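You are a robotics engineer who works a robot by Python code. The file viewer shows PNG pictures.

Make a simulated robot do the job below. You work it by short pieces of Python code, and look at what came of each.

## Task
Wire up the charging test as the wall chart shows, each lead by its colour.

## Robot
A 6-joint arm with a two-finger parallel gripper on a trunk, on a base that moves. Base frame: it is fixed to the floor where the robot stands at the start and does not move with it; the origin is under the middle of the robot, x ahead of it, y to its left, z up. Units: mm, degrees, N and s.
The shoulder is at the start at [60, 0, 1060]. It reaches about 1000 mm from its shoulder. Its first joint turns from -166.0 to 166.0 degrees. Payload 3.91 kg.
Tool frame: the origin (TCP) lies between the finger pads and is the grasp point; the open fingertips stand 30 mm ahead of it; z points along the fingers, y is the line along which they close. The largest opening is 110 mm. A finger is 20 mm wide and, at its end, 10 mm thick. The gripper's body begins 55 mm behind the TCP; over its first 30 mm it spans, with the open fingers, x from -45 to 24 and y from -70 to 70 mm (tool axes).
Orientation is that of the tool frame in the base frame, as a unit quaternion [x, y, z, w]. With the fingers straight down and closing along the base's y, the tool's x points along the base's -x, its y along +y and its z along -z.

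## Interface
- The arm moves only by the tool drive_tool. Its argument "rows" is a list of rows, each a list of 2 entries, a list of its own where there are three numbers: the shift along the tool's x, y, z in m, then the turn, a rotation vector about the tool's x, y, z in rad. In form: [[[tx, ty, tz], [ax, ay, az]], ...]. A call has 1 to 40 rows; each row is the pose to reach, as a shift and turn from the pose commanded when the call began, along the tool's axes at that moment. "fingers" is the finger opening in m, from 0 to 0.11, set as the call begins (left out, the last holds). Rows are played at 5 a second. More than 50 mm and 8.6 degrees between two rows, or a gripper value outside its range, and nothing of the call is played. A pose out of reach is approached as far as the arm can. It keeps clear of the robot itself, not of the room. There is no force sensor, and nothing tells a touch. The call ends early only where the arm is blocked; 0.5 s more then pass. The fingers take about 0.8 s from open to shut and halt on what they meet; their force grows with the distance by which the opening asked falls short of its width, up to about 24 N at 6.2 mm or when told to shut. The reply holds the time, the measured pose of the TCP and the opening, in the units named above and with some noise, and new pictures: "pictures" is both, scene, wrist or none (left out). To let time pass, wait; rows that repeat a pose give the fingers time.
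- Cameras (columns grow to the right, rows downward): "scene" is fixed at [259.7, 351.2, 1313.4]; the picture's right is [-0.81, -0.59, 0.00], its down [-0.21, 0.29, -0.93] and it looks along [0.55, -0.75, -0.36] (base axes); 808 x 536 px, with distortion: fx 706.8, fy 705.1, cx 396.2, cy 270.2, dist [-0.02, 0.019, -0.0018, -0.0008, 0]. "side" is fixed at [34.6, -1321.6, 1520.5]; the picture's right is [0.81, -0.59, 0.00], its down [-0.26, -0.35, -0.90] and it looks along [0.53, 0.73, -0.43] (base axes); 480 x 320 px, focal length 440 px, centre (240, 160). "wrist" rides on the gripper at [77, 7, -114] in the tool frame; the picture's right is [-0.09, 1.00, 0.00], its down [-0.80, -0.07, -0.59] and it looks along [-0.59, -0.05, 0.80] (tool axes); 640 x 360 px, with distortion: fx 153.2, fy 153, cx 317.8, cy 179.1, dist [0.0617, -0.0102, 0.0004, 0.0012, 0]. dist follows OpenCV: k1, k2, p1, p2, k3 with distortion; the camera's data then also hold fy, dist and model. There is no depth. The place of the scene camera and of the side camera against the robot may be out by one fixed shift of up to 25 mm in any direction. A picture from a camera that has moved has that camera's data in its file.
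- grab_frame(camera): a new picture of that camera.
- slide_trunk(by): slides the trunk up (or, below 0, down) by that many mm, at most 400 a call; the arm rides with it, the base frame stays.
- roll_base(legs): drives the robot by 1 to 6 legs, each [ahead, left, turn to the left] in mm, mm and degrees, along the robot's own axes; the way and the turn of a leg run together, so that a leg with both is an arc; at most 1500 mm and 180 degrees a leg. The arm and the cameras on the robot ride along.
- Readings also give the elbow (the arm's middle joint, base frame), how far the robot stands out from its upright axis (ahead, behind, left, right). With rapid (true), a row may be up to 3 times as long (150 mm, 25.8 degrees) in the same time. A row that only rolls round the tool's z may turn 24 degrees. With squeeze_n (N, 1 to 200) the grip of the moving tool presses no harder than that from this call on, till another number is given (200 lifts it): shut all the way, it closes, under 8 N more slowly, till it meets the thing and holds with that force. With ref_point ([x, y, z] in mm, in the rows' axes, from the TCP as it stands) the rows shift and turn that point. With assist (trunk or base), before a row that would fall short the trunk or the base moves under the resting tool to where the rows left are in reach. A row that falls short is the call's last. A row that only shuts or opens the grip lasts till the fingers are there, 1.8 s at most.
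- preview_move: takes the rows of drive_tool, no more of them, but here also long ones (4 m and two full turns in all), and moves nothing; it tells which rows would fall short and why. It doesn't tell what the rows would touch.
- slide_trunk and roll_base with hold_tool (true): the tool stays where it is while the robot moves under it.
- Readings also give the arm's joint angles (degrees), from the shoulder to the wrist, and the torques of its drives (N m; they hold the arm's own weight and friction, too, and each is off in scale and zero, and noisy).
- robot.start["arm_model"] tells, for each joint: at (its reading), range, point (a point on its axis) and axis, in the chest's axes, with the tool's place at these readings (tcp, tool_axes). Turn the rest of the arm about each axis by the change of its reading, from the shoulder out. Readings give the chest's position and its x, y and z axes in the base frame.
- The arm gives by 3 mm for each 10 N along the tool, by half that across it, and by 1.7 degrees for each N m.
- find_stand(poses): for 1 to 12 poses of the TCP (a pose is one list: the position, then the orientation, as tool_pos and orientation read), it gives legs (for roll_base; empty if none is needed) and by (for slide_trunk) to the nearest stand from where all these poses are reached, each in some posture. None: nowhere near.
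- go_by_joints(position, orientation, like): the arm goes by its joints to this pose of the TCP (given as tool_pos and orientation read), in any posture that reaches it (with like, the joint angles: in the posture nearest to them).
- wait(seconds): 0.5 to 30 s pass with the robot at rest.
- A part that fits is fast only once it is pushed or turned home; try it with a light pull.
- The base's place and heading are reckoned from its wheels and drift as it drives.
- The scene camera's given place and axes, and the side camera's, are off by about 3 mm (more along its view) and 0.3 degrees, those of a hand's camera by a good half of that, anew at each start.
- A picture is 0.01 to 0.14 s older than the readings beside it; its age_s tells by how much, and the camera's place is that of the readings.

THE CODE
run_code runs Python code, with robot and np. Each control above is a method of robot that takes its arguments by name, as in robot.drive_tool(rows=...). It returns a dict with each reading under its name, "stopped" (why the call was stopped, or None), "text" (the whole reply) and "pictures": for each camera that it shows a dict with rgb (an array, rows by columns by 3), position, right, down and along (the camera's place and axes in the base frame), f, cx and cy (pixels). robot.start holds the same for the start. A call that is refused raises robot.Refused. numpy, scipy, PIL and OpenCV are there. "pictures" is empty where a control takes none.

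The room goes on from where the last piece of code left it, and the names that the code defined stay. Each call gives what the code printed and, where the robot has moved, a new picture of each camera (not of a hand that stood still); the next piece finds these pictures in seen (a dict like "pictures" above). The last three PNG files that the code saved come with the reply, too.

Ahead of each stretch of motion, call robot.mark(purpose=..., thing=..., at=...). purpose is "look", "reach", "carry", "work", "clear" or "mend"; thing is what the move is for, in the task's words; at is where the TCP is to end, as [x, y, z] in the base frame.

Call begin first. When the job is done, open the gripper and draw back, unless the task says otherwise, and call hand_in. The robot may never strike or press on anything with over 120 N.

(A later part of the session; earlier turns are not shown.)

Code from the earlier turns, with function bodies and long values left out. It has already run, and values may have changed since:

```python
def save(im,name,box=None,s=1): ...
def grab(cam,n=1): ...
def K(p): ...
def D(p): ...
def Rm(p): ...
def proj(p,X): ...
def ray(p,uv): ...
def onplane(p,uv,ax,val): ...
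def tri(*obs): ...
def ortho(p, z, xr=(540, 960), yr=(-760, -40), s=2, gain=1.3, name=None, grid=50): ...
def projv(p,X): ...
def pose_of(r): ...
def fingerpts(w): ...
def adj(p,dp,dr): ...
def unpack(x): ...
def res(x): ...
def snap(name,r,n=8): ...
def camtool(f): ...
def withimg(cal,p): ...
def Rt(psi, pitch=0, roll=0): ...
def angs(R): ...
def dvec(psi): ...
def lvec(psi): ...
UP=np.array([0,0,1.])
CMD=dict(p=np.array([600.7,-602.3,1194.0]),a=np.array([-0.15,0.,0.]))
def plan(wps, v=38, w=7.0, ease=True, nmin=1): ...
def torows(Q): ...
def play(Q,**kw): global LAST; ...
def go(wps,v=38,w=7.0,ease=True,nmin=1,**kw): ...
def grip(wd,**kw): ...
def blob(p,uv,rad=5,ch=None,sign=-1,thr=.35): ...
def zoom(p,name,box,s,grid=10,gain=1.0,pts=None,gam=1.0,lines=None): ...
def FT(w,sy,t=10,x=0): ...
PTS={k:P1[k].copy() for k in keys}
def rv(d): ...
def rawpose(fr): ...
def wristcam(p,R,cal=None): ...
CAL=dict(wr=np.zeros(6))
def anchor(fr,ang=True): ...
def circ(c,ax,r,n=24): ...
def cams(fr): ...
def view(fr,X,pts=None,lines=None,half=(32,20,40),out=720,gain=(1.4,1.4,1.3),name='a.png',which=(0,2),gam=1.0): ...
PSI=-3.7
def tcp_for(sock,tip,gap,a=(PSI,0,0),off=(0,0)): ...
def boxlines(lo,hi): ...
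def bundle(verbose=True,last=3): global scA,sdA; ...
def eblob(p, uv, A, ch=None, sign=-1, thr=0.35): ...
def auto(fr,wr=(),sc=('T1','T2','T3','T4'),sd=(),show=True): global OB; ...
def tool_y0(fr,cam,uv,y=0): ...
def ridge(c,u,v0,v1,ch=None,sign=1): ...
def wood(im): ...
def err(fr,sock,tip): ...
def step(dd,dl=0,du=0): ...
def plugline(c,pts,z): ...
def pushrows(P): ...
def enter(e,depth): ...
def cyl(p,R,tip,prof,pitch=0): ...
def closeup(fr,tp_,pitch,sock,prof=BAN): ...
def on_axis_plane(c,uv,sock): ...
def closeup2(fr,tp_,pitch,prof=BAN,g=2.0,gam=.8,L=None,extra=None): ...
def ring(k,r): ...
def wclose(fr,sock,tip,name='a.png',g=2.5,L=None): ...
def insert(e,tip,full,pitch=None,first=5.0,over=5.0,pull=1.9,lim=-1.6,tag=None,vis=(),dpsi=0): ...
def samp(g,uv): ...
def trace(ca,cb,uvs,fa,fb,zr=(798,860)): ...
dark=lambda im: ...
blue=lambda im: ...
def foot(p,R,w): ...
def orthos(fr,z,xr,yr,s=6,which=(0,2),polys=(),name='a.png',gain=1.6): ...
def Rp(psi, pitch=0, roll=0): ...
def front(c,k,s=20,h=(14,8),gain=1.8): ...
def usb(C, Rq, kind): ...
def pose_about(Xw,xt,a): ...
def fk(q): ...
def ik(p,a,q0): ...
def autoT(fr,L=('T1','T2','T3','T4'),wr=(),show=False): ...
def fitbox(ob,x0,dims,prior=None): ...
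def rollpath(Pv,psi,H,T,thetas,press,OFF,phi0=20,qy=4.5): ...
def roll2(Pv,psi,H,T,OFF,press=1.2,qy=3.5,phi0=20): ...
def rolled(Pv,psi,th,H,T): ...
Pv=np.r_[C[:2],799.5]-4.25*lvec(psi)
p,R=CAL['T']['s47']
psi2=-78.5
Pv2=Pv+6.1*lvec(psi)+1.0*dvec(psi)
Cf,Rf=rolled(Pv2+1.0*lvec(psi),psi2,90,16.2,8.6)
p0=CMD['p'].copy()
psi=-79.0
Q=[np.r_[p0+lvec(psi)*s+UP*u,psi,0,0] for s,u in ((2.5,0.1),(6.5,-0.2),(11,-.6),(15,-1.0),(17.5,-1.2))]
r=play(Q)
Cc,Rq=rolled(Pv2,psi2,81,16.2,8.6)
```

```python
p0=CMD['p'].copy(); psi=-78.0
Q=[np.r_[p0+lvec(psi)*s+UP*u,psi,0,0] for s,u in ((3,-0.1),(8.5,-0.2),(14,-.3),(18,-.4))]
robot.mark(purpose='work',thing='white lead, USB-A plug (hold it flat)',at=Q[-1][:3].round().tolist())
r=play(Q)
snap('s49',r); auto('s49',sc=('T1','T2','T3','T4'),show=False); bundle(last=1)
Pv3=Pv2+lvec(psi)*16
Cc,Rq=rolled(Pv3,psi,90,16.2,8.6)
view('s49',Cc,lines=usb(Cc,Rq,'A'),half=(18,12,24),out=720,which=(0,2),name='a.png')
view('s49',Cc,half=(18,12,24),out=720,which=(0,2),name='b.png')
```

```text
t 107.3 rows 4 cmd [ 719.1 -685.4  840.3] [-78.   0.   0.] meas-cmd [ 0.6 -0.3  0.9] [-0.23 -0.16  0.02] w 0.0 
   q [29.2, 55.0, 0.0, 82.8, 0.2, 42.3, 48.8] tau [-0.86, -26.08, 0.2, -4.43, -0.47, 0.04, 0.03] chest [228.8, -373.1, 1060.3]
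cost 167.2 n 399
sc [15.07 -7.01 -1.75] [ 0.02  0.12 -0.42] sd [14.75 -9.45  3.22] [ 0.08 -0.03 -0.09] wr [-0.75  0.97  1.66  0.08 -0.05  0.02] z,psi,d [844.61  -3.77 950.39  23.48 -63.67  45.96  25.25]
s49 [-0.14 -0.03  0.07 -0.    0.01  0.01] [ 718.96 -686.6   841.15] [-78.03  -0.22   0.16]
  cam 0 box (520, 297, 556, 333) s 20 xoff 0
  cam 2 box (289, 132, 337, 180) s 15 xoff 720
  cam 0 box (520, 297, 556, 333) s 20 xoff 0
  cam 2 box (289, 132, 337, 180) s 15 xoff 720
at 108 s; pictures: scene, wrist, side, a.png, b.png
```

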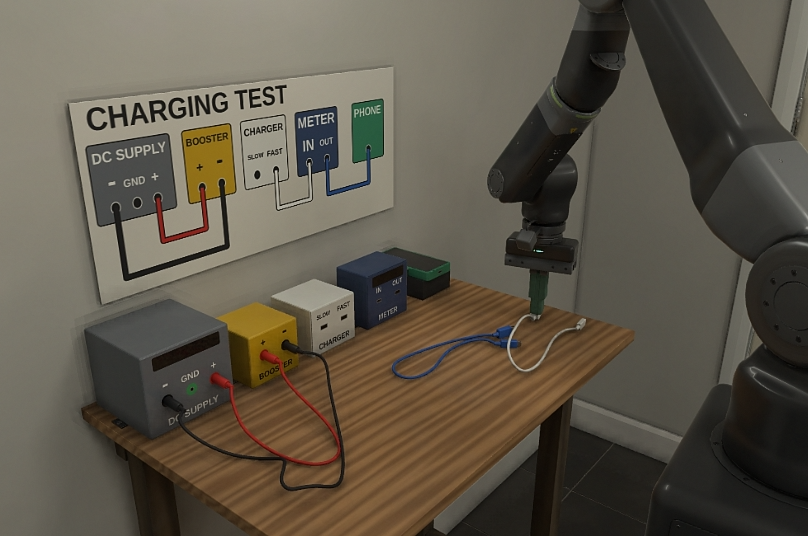

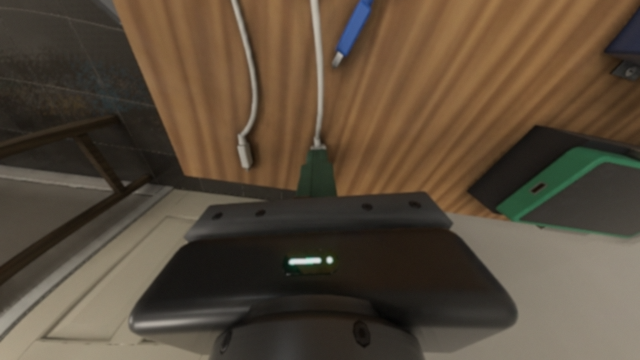

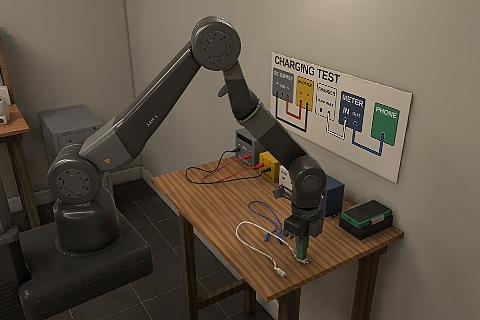

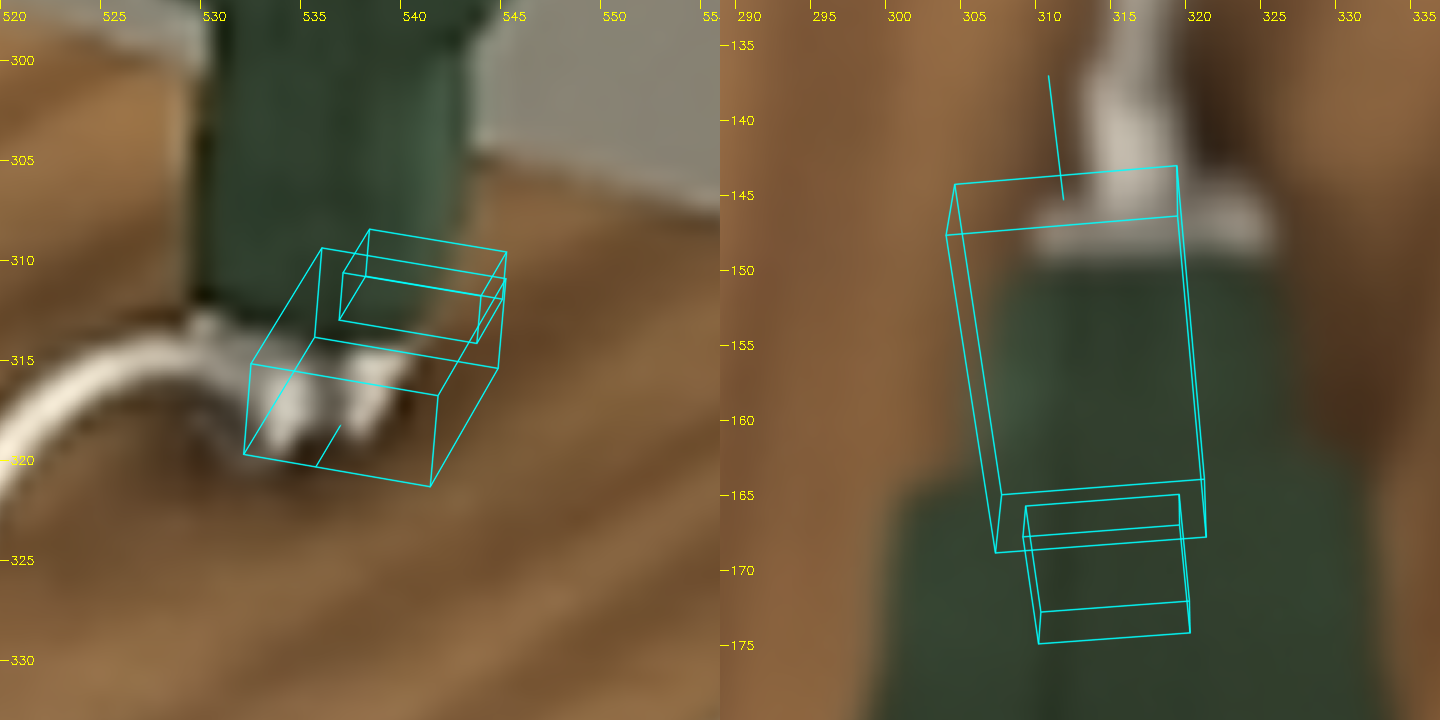

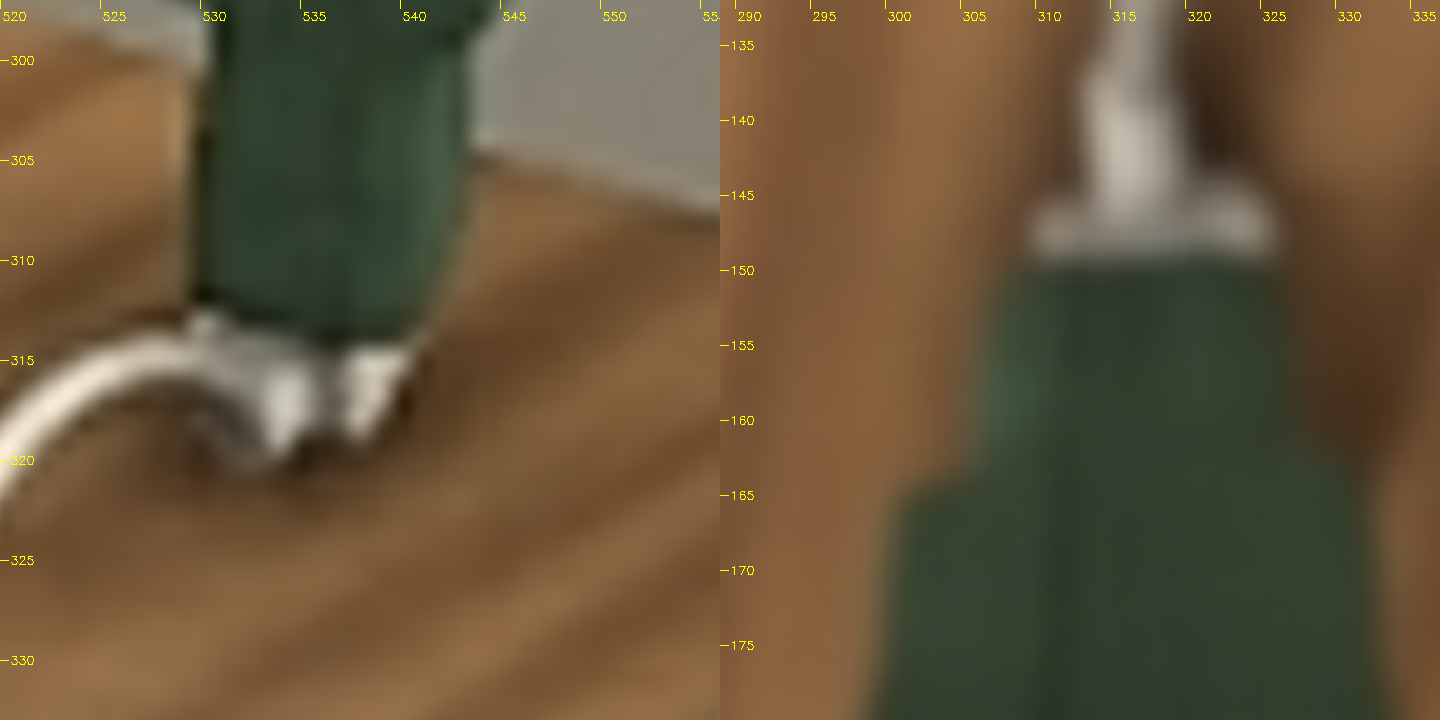

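```python
p0=CMD['p'].copy(); psi=-79.5
robot.mark(purpose='reach',thing='white lead, USB-A plug',at=(p0+lvec(psi)*9).round().tolist())
r=play([np.r_[p0+lvec(psi)*s,psi,0,0] for s in (3,6.5)])
G=17.3
p1=CMD['p']+lvec(psi)*2.5
X=p1+Rt(psi)@[0,-G/2-4,30]
Q=[np.r_[p1,psi,0,0]]*2+[np.r_[pose_about(X-UP*d,[0,-G/2-4,30],np.array([psi,0,ph])),psi,0,ph] for d,ph in ((0,-2),(0.2,-8),(0.5,-13))]
r=play(Q,fingers=G/1000)
snap('s50',r); auto('s50',sc=('T1','T2','T3','T4'),show=False); bundle(last=1)
p,R=CAL['T']['s50']
print('tips',[(p+R@[0,y,30]).round(1) for y in (G/2+10,G/2,-G/2,-G/2-10)])
Cc=p+R@[0,0,30]; 
view('s50',Cc,half=(22,14,28),out=720,which=(0,2),name='b.png')
```

```text
t 108.7 rows 2 cmd [ 725.5 -684.2  840.3] [-79.5   0.    0. ] meas-cmd [ 1.  -0.5  0.5] [-0.11  0.09  0.07] w 0.0 
   q [28.7, 55.3, 0.0, 82.3, 0.0, 42.2, 51.0] tau [-1.09, -26.12, 0.3, -4.53, -0.49, -0.09, -0.02] chest [228.8, -373.1, 1060.3]
t 110.3 rows 5 cmd [ 734.2 -682.6  836.2] [-79.5   0.  -13. ] meas-cmd [ 0.1 -1.4  0.4] [-0.11  0.1  -0.22] w 17.2 
   q [25.3, 59.7, 0.0, 75.3, -9.3, 56.2, 60.4] tau [-1.18, -26.66, 0.15, -4.26, -0.76, 0.23, 0.05] chest [228.9, -373.0, 1060.3]
cost 173.4 n 403
sc [14.89 -7.05 -1.84] [ 0.02  0.1  -0.41] sd [14.61 -9.47  3.04] [ 0.08 -0.04 -0.09] wr [-0.73  0.97  1.64  0.08 -0.06  0.02] z,psi,d [844.64  -3.77 950.39  23.5  -63.7   45.95  25.24]
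s50 [ 0.17 -0.23  0.51 -0.    0.1   0.01] [ 733.8  -684.78  836.77] [-79.61  -0.05 -13.27]
tips [array([ 744.9, -682.7,  803.3]), array([ 735.3, -684.5,  805.6]), array([ 718.7, -687.5,  809.6]), array([ 709.2, -689.3,  811.9])]
  cam 0 box (509, 290, 553, 334) s 16 xoff 0
  cam 2 box (289, 129, 345, 185) s 12 xoff 704
at 110 s; pictures: scene, wrist, side, b.png
```

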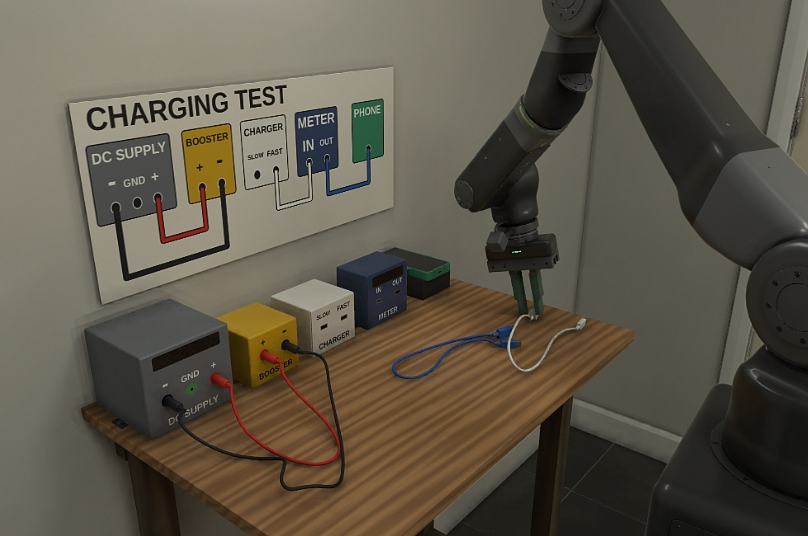

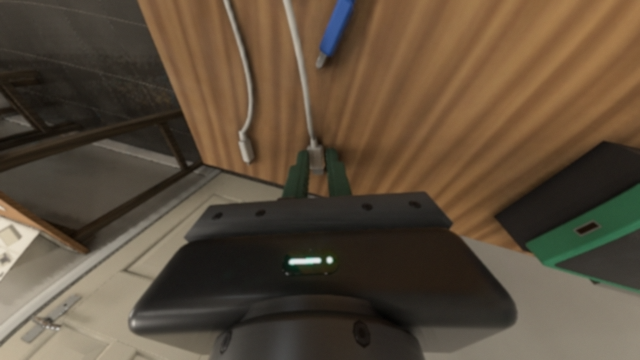

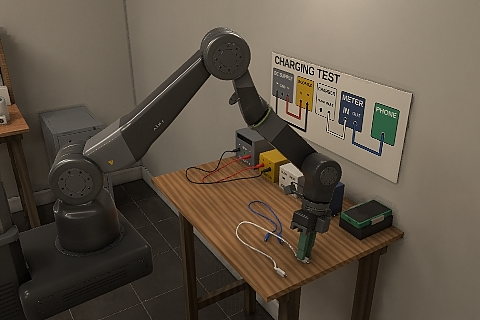

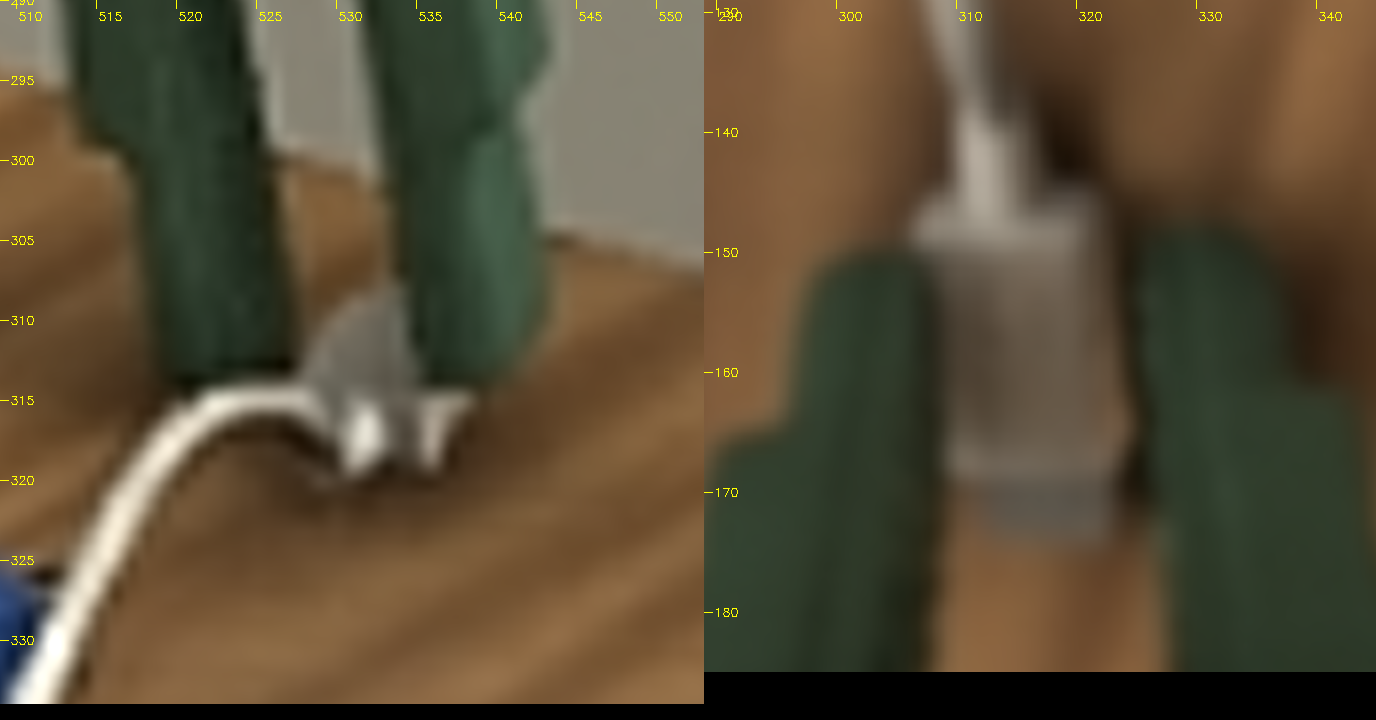

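```python
p0=CMD['p'].copy(); a=CMD['a'].copy()
Q=[np.r_[p0-lvec(psi)*s+UP*u,a] for s,u in ((2,-0.1),(5,-0.3),(8,-.4))]
robot.mark(purpose='reach',thing='white lead, USB-A plug',at=Q[-1][:3].round().tolist())
r=play(Q)
snap('s51',r); auto('s51',sc=('T1','T2','T3','T4'),show=False); bundle(last=1)
p,R=CAL['T']['s51']
print('tips',[(p+R@[0,y,30]).round(1) for y in (G/2+10,G/2,-G/2,-G/2-10)])
Cc=p+R@[0,0,30]; 
view('s51',Cc,half=(22,14,28),out=720,which=(0,2),name='b.png')
```

```text
t 111.2 rows 3 cmd [ 726.4 -684.1  835.8] [-79.5   0.  -13. ] meas-cmd [-0.3  0.5  0.6] [-0.13 -0.06 -0.21] w 17.2 
   q [25.7, 59.3, 0.0, 76.6, -9.5, 55.2, 60.2] tau [-1.17, -27.07, 0.09, -4.15, -0.71, 0.2, -0.03] chest [228.9, -373.0, 1060.3]
cost 175.1 n 407
sc [14.96 -7.01 -1.72] [ 0.02  0.11 -0.42] sd [14.64 -9.44  3.15] [ 0.08 -0.03 -0.09] wr [-0.73  0.97  1.62  0.08 -0.05  0.02] z,psi,d [844.64  -3.77 950.39  23.51 -63.71  45.95  25.24]
s51 [ 0.49  0.24 -0.06 -0.   -0.04 -0.02] [ 726.23 -684.79  836.55] [-79.65  -0.06 -13.  ]
tips [array([ 737.5, -682.7,  803.1]), array([ 727.9, -684.5,  805.4]), array([ 711.3, -687.5,  809.3]), array([ 701.7, -689.2,  811.5])]
  cam 0 box (513, 291, 557, 335) s 16 xoff 0
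  cam 2 box (289, 129, 345, 185) s 12 xoff 704
at 112 s; pictures: scene, wrist, side, b.png
```

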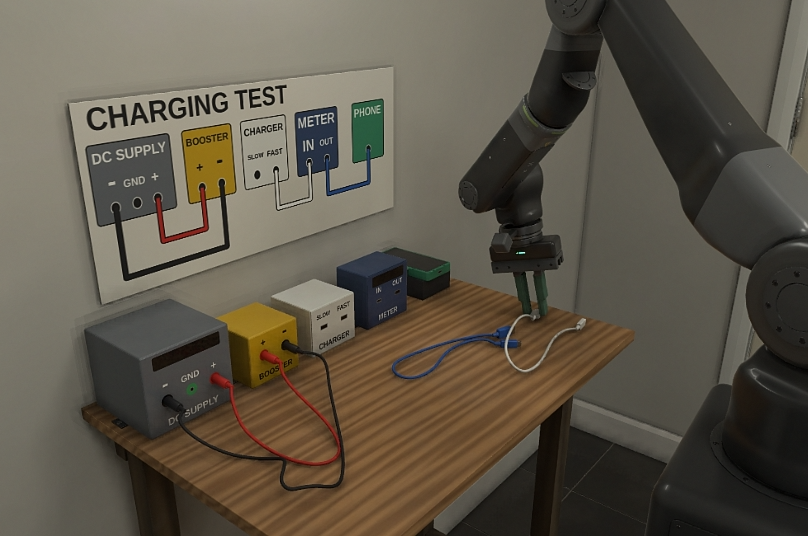

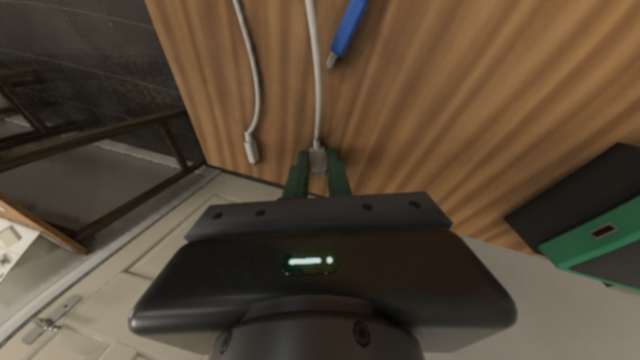

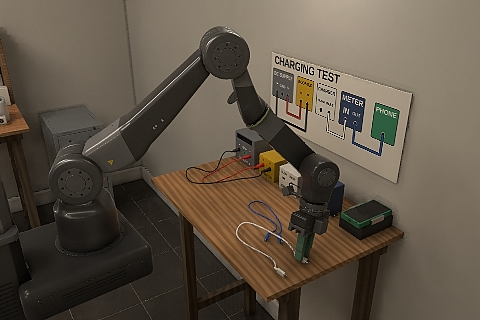

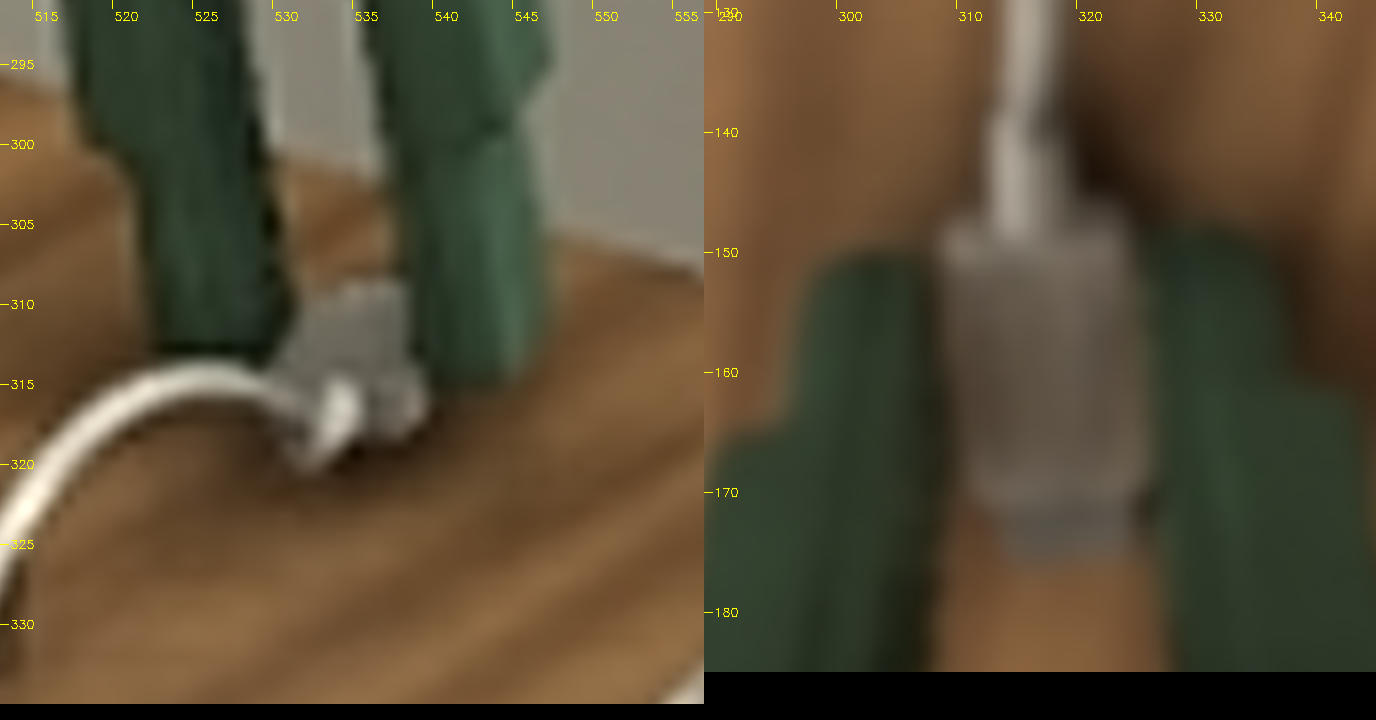

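```python
X0=CMD['p']+Rt(*CMD['a'])@[0,0,30]
print(X0)
Q=[np.r_[pose_about(np.r_[X0[:2]-lvec(psi)[:2]*s,z],[0,0,30],np.array([psi,0,ph])),psi,0,ph] for s,z,ph in ((0.2,805.2,-11),(0.5,803.4,-8),(0.8,801.6,-4.5),(1,800.0,-1.5),(1,798.9,0))]
robot.mark(purpose='reach',thing='white lead, USB-A plug',at=Q[-1][:3].round().tolist())
r=play(Q,fingers=0,squeeze_n=2.5)
snap('s52',r); auto('s52',sc=('T1','T2','T3','T4'),show=False); bundle(last=1)
p,R=CAL['T']['s52']
print('tips',[(p+R@[0,y,30]).round(1) for y in (G/2+10,G/2,-G/2,-G/2-10)])
Cc=p+R@[0,0,30]; 
view('s52',Cc,half=(22,14,28),out=720,which=(0,2),name='b.png')
```

```text
[ 719.73868594 -685.28555017  806.55436916]
t 113.3 rows 5 cmd [ 718.8 -685.5  828.9] [-79.5   0.    0. ] meas-cmd [ 0.5 -2.   2.5] [-0.11 -0.25 -0.06] w 15.8 
   q [29.2, 56.2, 0.0, 82.7, 0.2, 41.1, 50.3] tau [-1.03, -23.84, 0.23, -4.0, -0.51, -0.08, 0.05] chest [228.6, -373.0, 1060.3]
cost 176.1 n 411
sc [14.94 -7.01 -1.76] [ 0.02  0.11 -0.42] sd [14.66 -9.47  3.19] [ 0.08 -0.03 -0.09] wr [-0.73  0.97  1.63  0.08 -0.05  0.02] z,psi,d [844.65  -3.77 950.38  23.51 -63.71  45.95  25.24]
s52 [-0.19  0.1  -0.62 -0.01  0.   -0.  ] [ 718.57 -687.57  829.82] [-79.52  -0.29   0.11]
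tips [array([ 736.9, -684. ,  799.9]), array([ 727.1, -685.8,  799.8]), array([ 710.1, -689. ,  799.8]), array([ 700.3, -690.8,  799.8])]
  cam 0 box (513, 295, 557, 339) s 16 xoff 0
  cam 2 box (289, 129, 345, 185) s 12 xoff 704
at 113 s; pictures: scene, wrist, side, b.png
```

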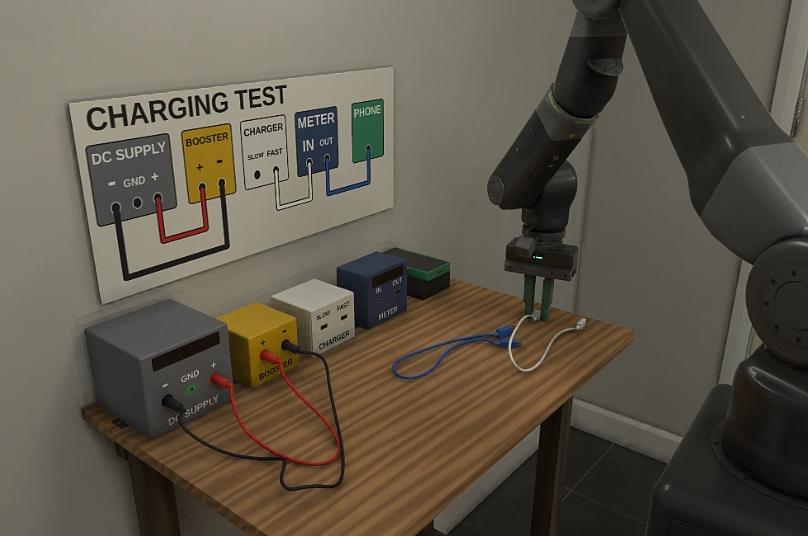

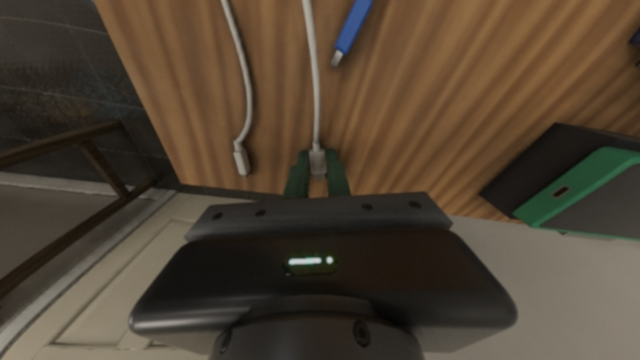

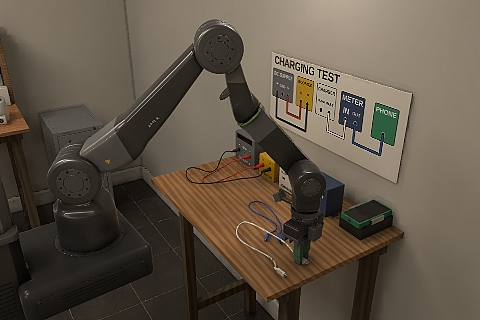

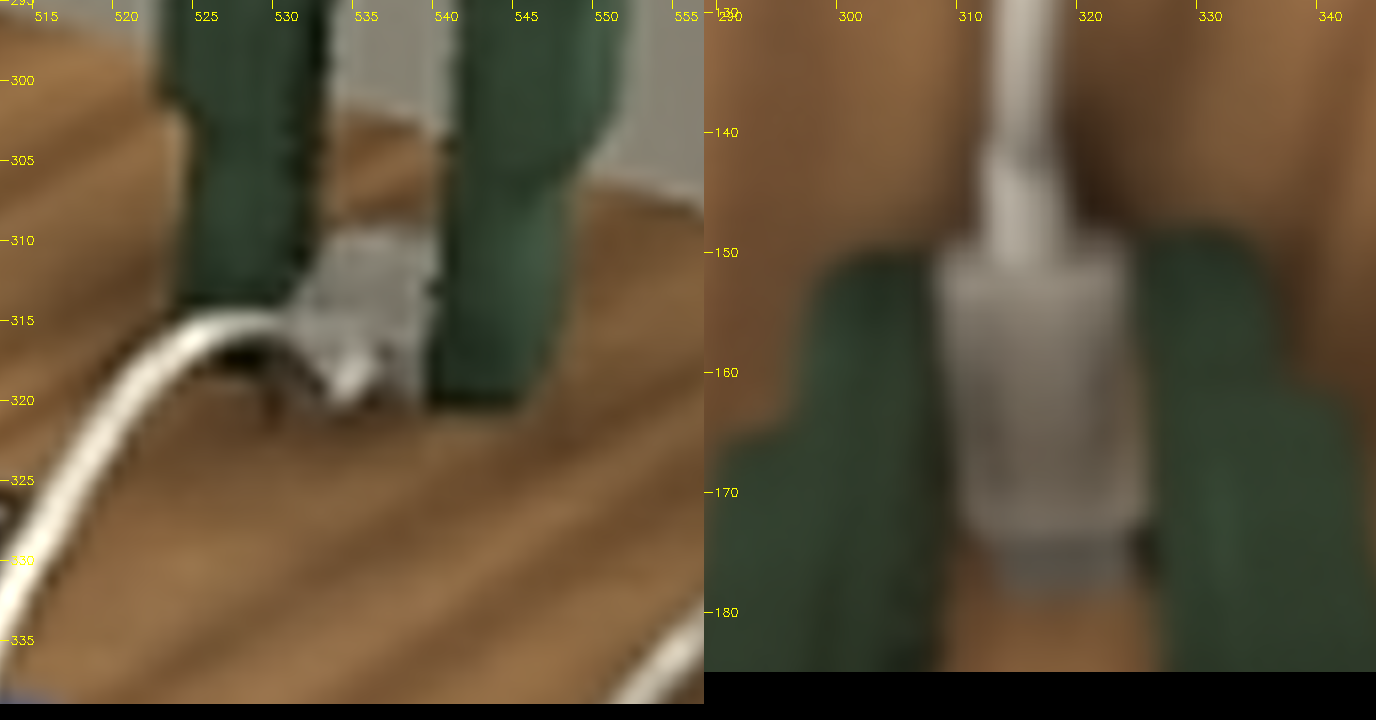

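```python
def usb2(C,Rq,kind,l=None):
    L,W,T,l0,w,t=(25.5,16,8.5,9,12,4.5) if kind=='A' else (25.5,12,7,6.5,8.3,2.6)
    l=l0 if l is None else l
    return [C+s@Rq.T for s in boxlines((-L/2,-W/2,-T/2),(L/2,W/2,T/2))+boxlines((L/2,-w/2,-t/2),(L/2+l,w/2,t/2))+[np.array([[-L/2,0,0],[-L/2-9,0,0]])]]
def inhand(fr,c,kind,pitch=0,roll=0,l=None):
    p,R=CAL['T'][fr]; return usb2(p+R@np.array(c),R@np.diag([-1.,1,-1])@Rp(0,pitch,roll),kind,l)
view('s52',Cc,lines=inhand('s52',[-2.5,0,26],'A'),half=(15,10,24),out=720,which=(0,2),name='a.png')
view('s52',Cc,lines=inhand('s52',[-2.5,0,26],'A'),half=(15,12,24),out=720,which=(1,),name='b.png')
C=cams('s52'); ortho(C[0],803,xr=(540,980),yr=(-780,-280),s=2.2,name='c.png');
```

```text
cam 0 box (520, 302, 550, 332) s 24 xoff 0
  cam 2 box (293, 133, 341, 181) s 15 xoff 720
  cam 1 box (288, 248, 312, 272) s 30 xoff 0
at 113 s; pictures: a.png, b.png, c.png
```

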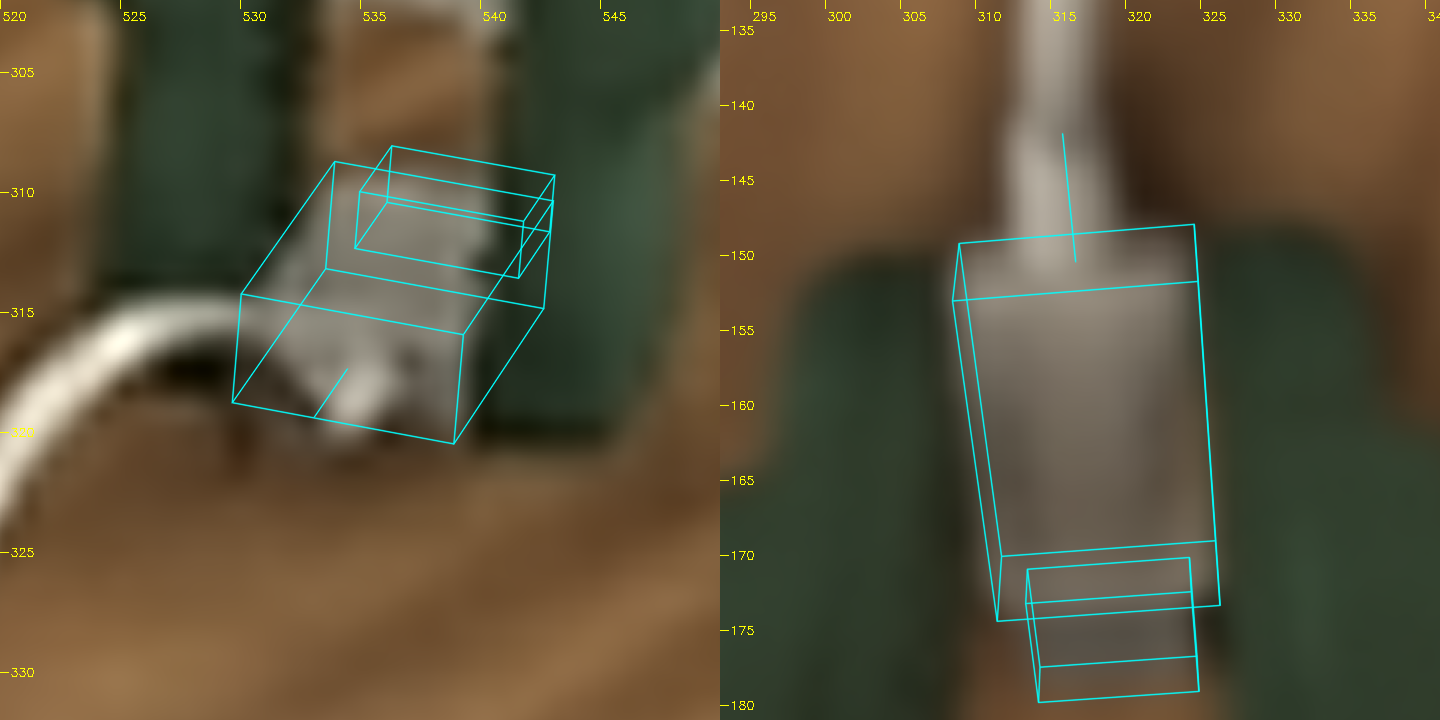

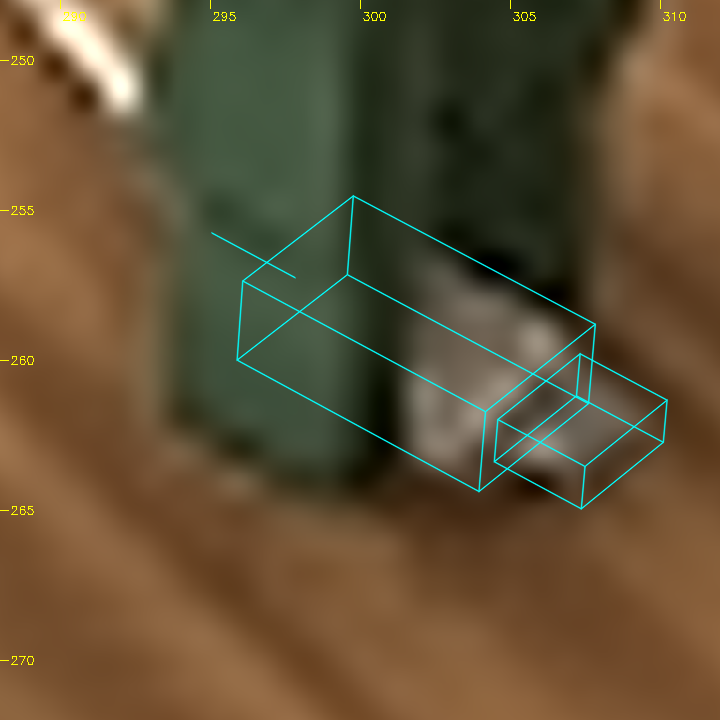

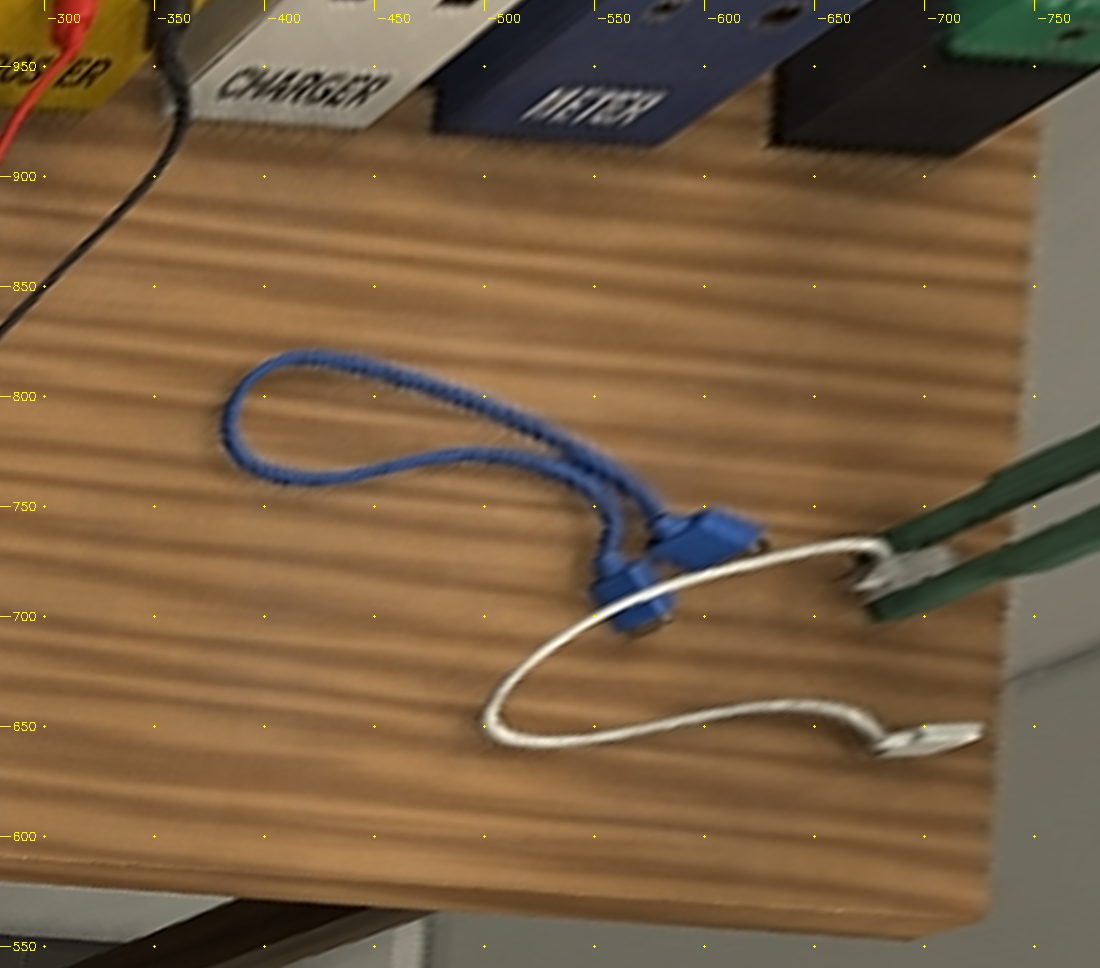

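```python
tipA=np.array([-23.0,0,26.0])
pre=tcp_for('fast',tipA,5.5)-np.array([0.3,-1.2,0.4])
print(pre)
robot.mark(purpose='carry',thing='white lead, USB-A plug to CHARGER FAST',at=pre.round().tolist())
p0=CMD['p'].copy()
Q=plan([(p0+[2,2,18],-79),([760,-660,890],-62),([825,-560,905],-32),([868,-450,888],-8),(pre+step(-9,0,1),PSI),(pre,PSI)],v=34,w=7)
Q=np.vstack([[np.r_[p0+[0,0,.5],CMD['a']]],Q])
r=play(Q,fingers=0,squeeze_n=200)
snap('s53',r); auto('s53',wr=('slow','fast','in','out'),sc=('T1','T2','T3','T4')); bundle(last=1)
e=err('s53','fast',tipA)
def slot(k,kind,g=0):
    w,t=(13,5.4) if kind=='A' else (9.2,3.2)
    return np.array([PTS[k]+a*w/2*lvec(PSI)+b*t/2*UP for a,b in ((1,1),(1,-1),(-1,-1),(-1,1),(1,1))])
closeup2('s53',tipA,0,L=inhand('s53',[-2.2,0,26],'A',l=8)+[slot('fast','A')])
```

```text
[ 895.76097293 -419.9490644   870.21870077]
t 117.4 rows 16 cmd [ 895.8 -419.9  870.2] [-3.7  0.   0. ] meas-cmd [-0.1 -1.1 -1.5] [-0.2  0.   0. ] w 15.1 
   q [-1.6, 58.6, 0.0, 67.1, -0.1, 54.2, 5.6] tau [-0.84, -28.05, 0.04, -5.59, -0.65, -0.1, 0.04] chest [228.4, -373.9, 1060.4]
 wr slow [358.06 179.5 ] [-0.56 -0.11] 100
 wr fast [318.99 182.22] [-0.52 -0.14] 47
 wr in [247.39 187.49] [-0.14  0.08] 19
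 wr out [206.3  190.23] [-0.08 -0.17] 31
 sc T1 [387.62 263.38] [-0.29 -0.24] 39
 sc T2 [378.78 266.92] [-0.23 -0.44] 32
 sc T3 [356.18 276.68] [-0.02 -0.26] 29
 sc T4 [346.18 280.81] [-0.2  -0.25] 39
cost 178.1 n 419
sc [14.93 -7.   -1.68] [ 0.02  0.12 -0.41] sd [14.6  -9.57  3.26] [ 0.08 -0.03 -0.09] wr [-0.75  0.96  1.61  0.08 -0.04  0.02] z,psi,d [844.62  -3.76 950.4   23.49 -63.71  45.95  25.24]
s53 [-0.08  0.44  0.52  0.01  0.04  0.02] [ 895.43 -420.19  869.82] [-3.82 -0.06  0.05]
tip rel. socket (depth,left,up) [-6.27  0.96 -0.77] ang [-3.82 -0.06  0.05]
at 117 s; pictures: scene, wrist, side, a.png
```

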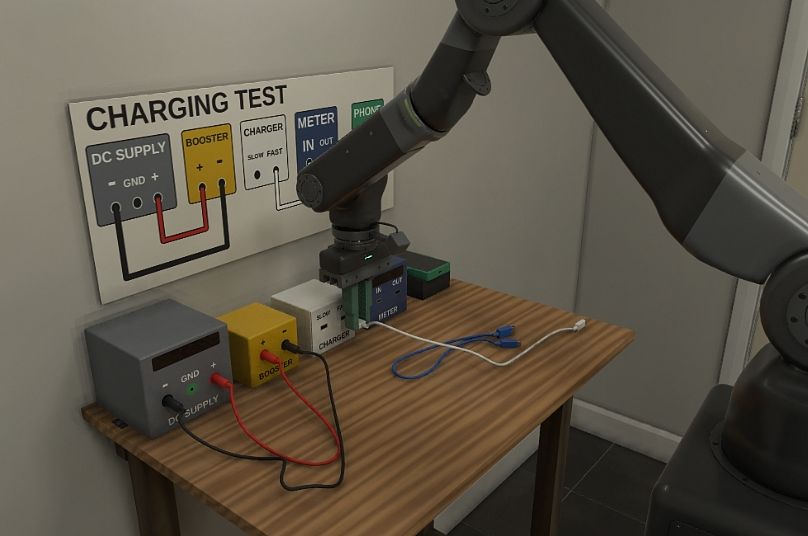

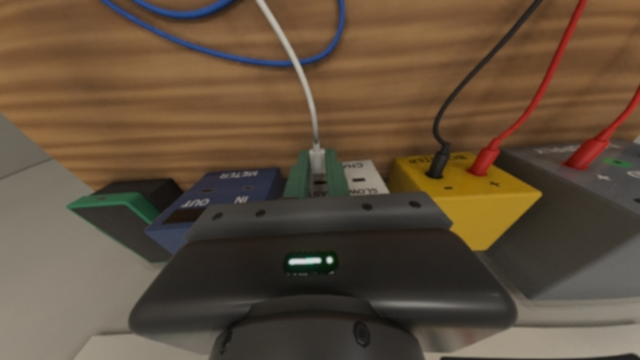

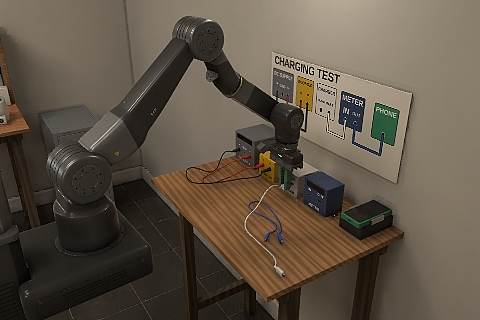

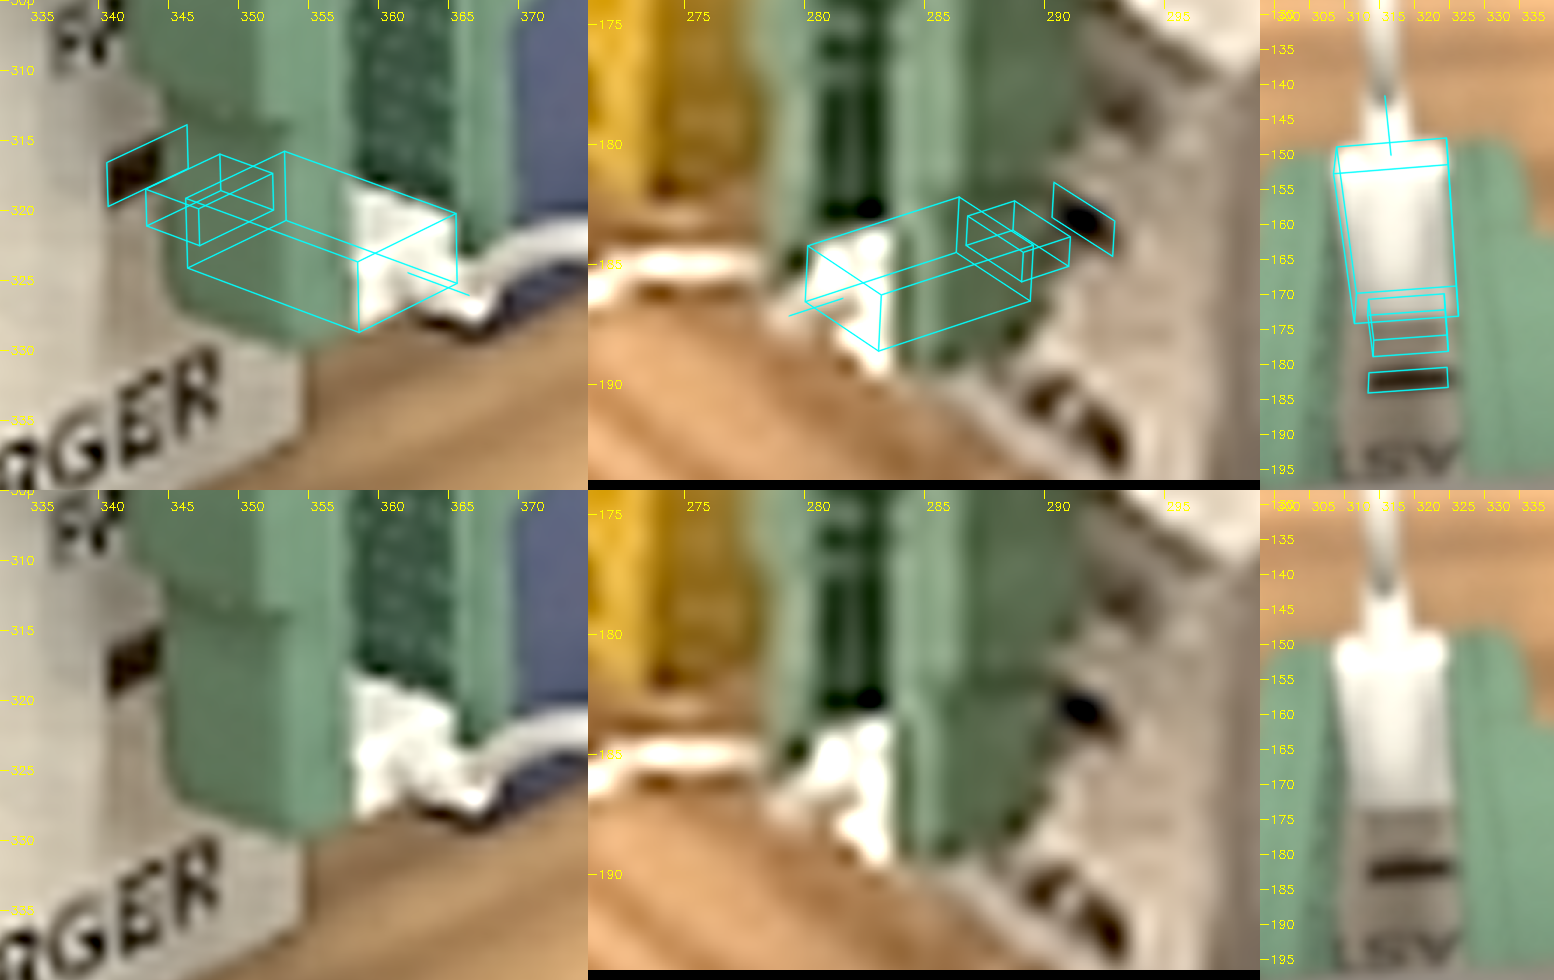

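```python
wclose('s53','fast',tipA,g=1.25,L=inhand('s53',[-2.2,0,26],'A',l=8)+[slot('fast','A')])
c0,c1,c2,p,R=cams('s53')
im=c2['f32'] if 'f32' in c2 else c2['rgb'].astype(float)
for v in (154,160,166,171,175,177,182):
    print(v,np.round(im[v,305:331,2]).astype(int))
for x in (8,0,-13):
    print(projv(c2,np.array([p+R@[x,y,21.75] for y in (-8,0,8)])).round(2).tolist())
```

```text
154 [ 57  59  56  64  91 116 126 126 124 122 123 124 126 126 124 120 117 115 107  85  60  55  56  54  52  54]
160 [ 60  59  52  44  56  80  95  99 103 108 112 116 116 115 112 107  98  89  86  79  62  55  58  58  57  55]
166 [ 60  58  49  44  41  53  74  86  90  95 102 106 107 105 102  96  89  84  84  81  67  54  56  59  58  58]
171 [57 50 44 40 39 46 61 72 76 79 82 85 87 88 87 86 84 84 86 87 77 60 55 58 59 57]
175 [54 46 40 37 38 46 51 52 46 41 41 43 44 42 42 42 41 41 44 51 53 48 50 56 59 58]
177 [54 48 44 39 40 46 52 53 48 43 43 44 45 45 45 45 44 44 46 53 57 52 52 56 59 58]
182 [48 45 43 41 43 49 51 46 36 20 10  7  6  4  3  4  5  6  7 12 25 36 45 54 57 58]
[[308.76, 155.09], [316.84, 154.46], [324.98, 153.81]]
[[309.74, 162.12], [317.58, 161.53], [325.46, 160.93]]
[[311.21, 172.66], [318.67, 172.13], [326.18, 171.59]]
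at 117 s; pictures: a.png
```

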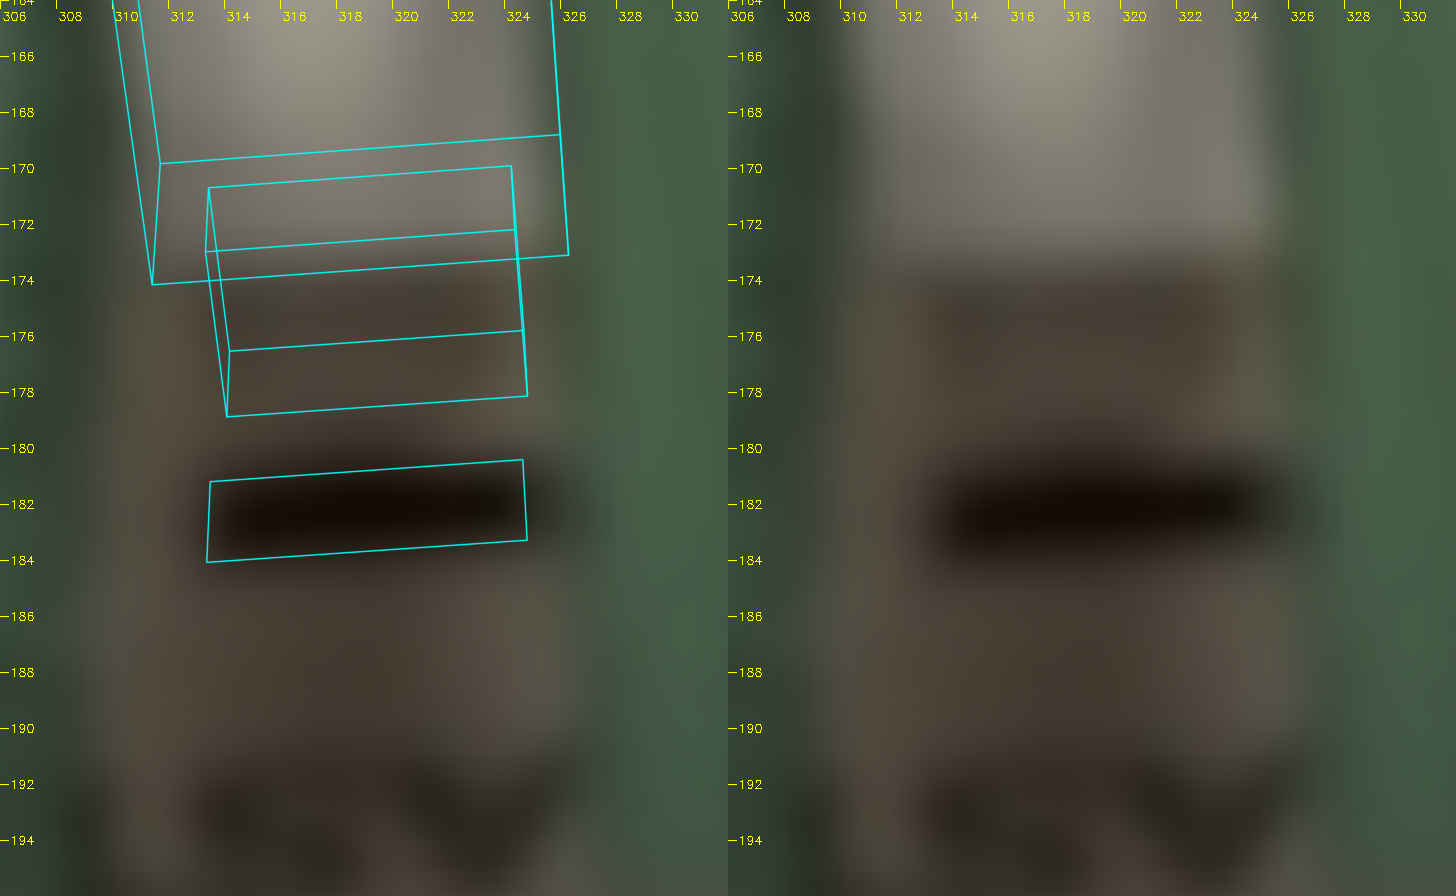

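```python
robot.mark(purpose='work',thing='white lead, USB-A plug into CHARGER FAST',at=tcp_for('fast',tipA,-8).round().tolist())
P,ok=insert(np.array([-6.27,0.35,-0.7]),tipA,8.0,first=4.0,over=5.0,lim=-2.2)
snap('s54',LAST); auto('s54',wr=('slow','in','out'),sc=('T1','T2','T3','T4'),show=False); bundle(last=1)
e=err('s54','fast',tipA)
closeup2('s54',tipA,0,L=inhand('s54',[-2.2,0,26],'A',l=8)+[slot('fast','A')],g=1.4)
```

```text
t 118.4 rows 4 cmd [ 906.  -421.   870.9] [-3.7  0.   0. ] meas-cmd [-3.5 -0.3  1.6] [-0.08 -0.34 -0.13] w 15.1 
   q [-1.4, 59.6, 0.0, 64.7, 0.0, 56.0, 5.4] tau [-0.2, -28.93, 0.4, -8.78, -1.15, -1.46, 0.06] chest [228.9, -371.9, 1059.5]
t 119.5 rows 4 cmd [ 915.  -421.5  870.9] [-3.7  0.   0. ] meas-cmd [-5.  -0.1 -0.6] [-0.2  -1.03 -0.04] w 15.1 
   q [-1.3, 60.6, 0.0, 62.5, 0.1, 57.8, 5.1] tau [1.22, -30.21, 0.45, -11.46, -1.88, -3.24, 0.04] chest [227.9, -371.2, 1060.1]
cost 179.6 n 426
sc [14.98 -7.   -1.65] [ 0.02  0.12 -0.42] sd [14.59 -9.57  3.29] [ 0.08 -0.03 -0.09] wr [-0.75  0.96  1.62  0.08 -0.04  0.02] z,psi,d [844.59  -3.77 950.42  23.49 -63.71  45.95  25.24]
s54 [ 0.13  0.13  0.42  0.02 -0.01  0.02] [ 910.05 -421.9   870.96] [-3.72 -0.87  0.11]
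tip rel. socket (depth,left,up) [8.05 0.3  0.07] ang [-3.72 -0.87  0.11]
at 120 s; pictures: scene, wrist, side, a.png
```

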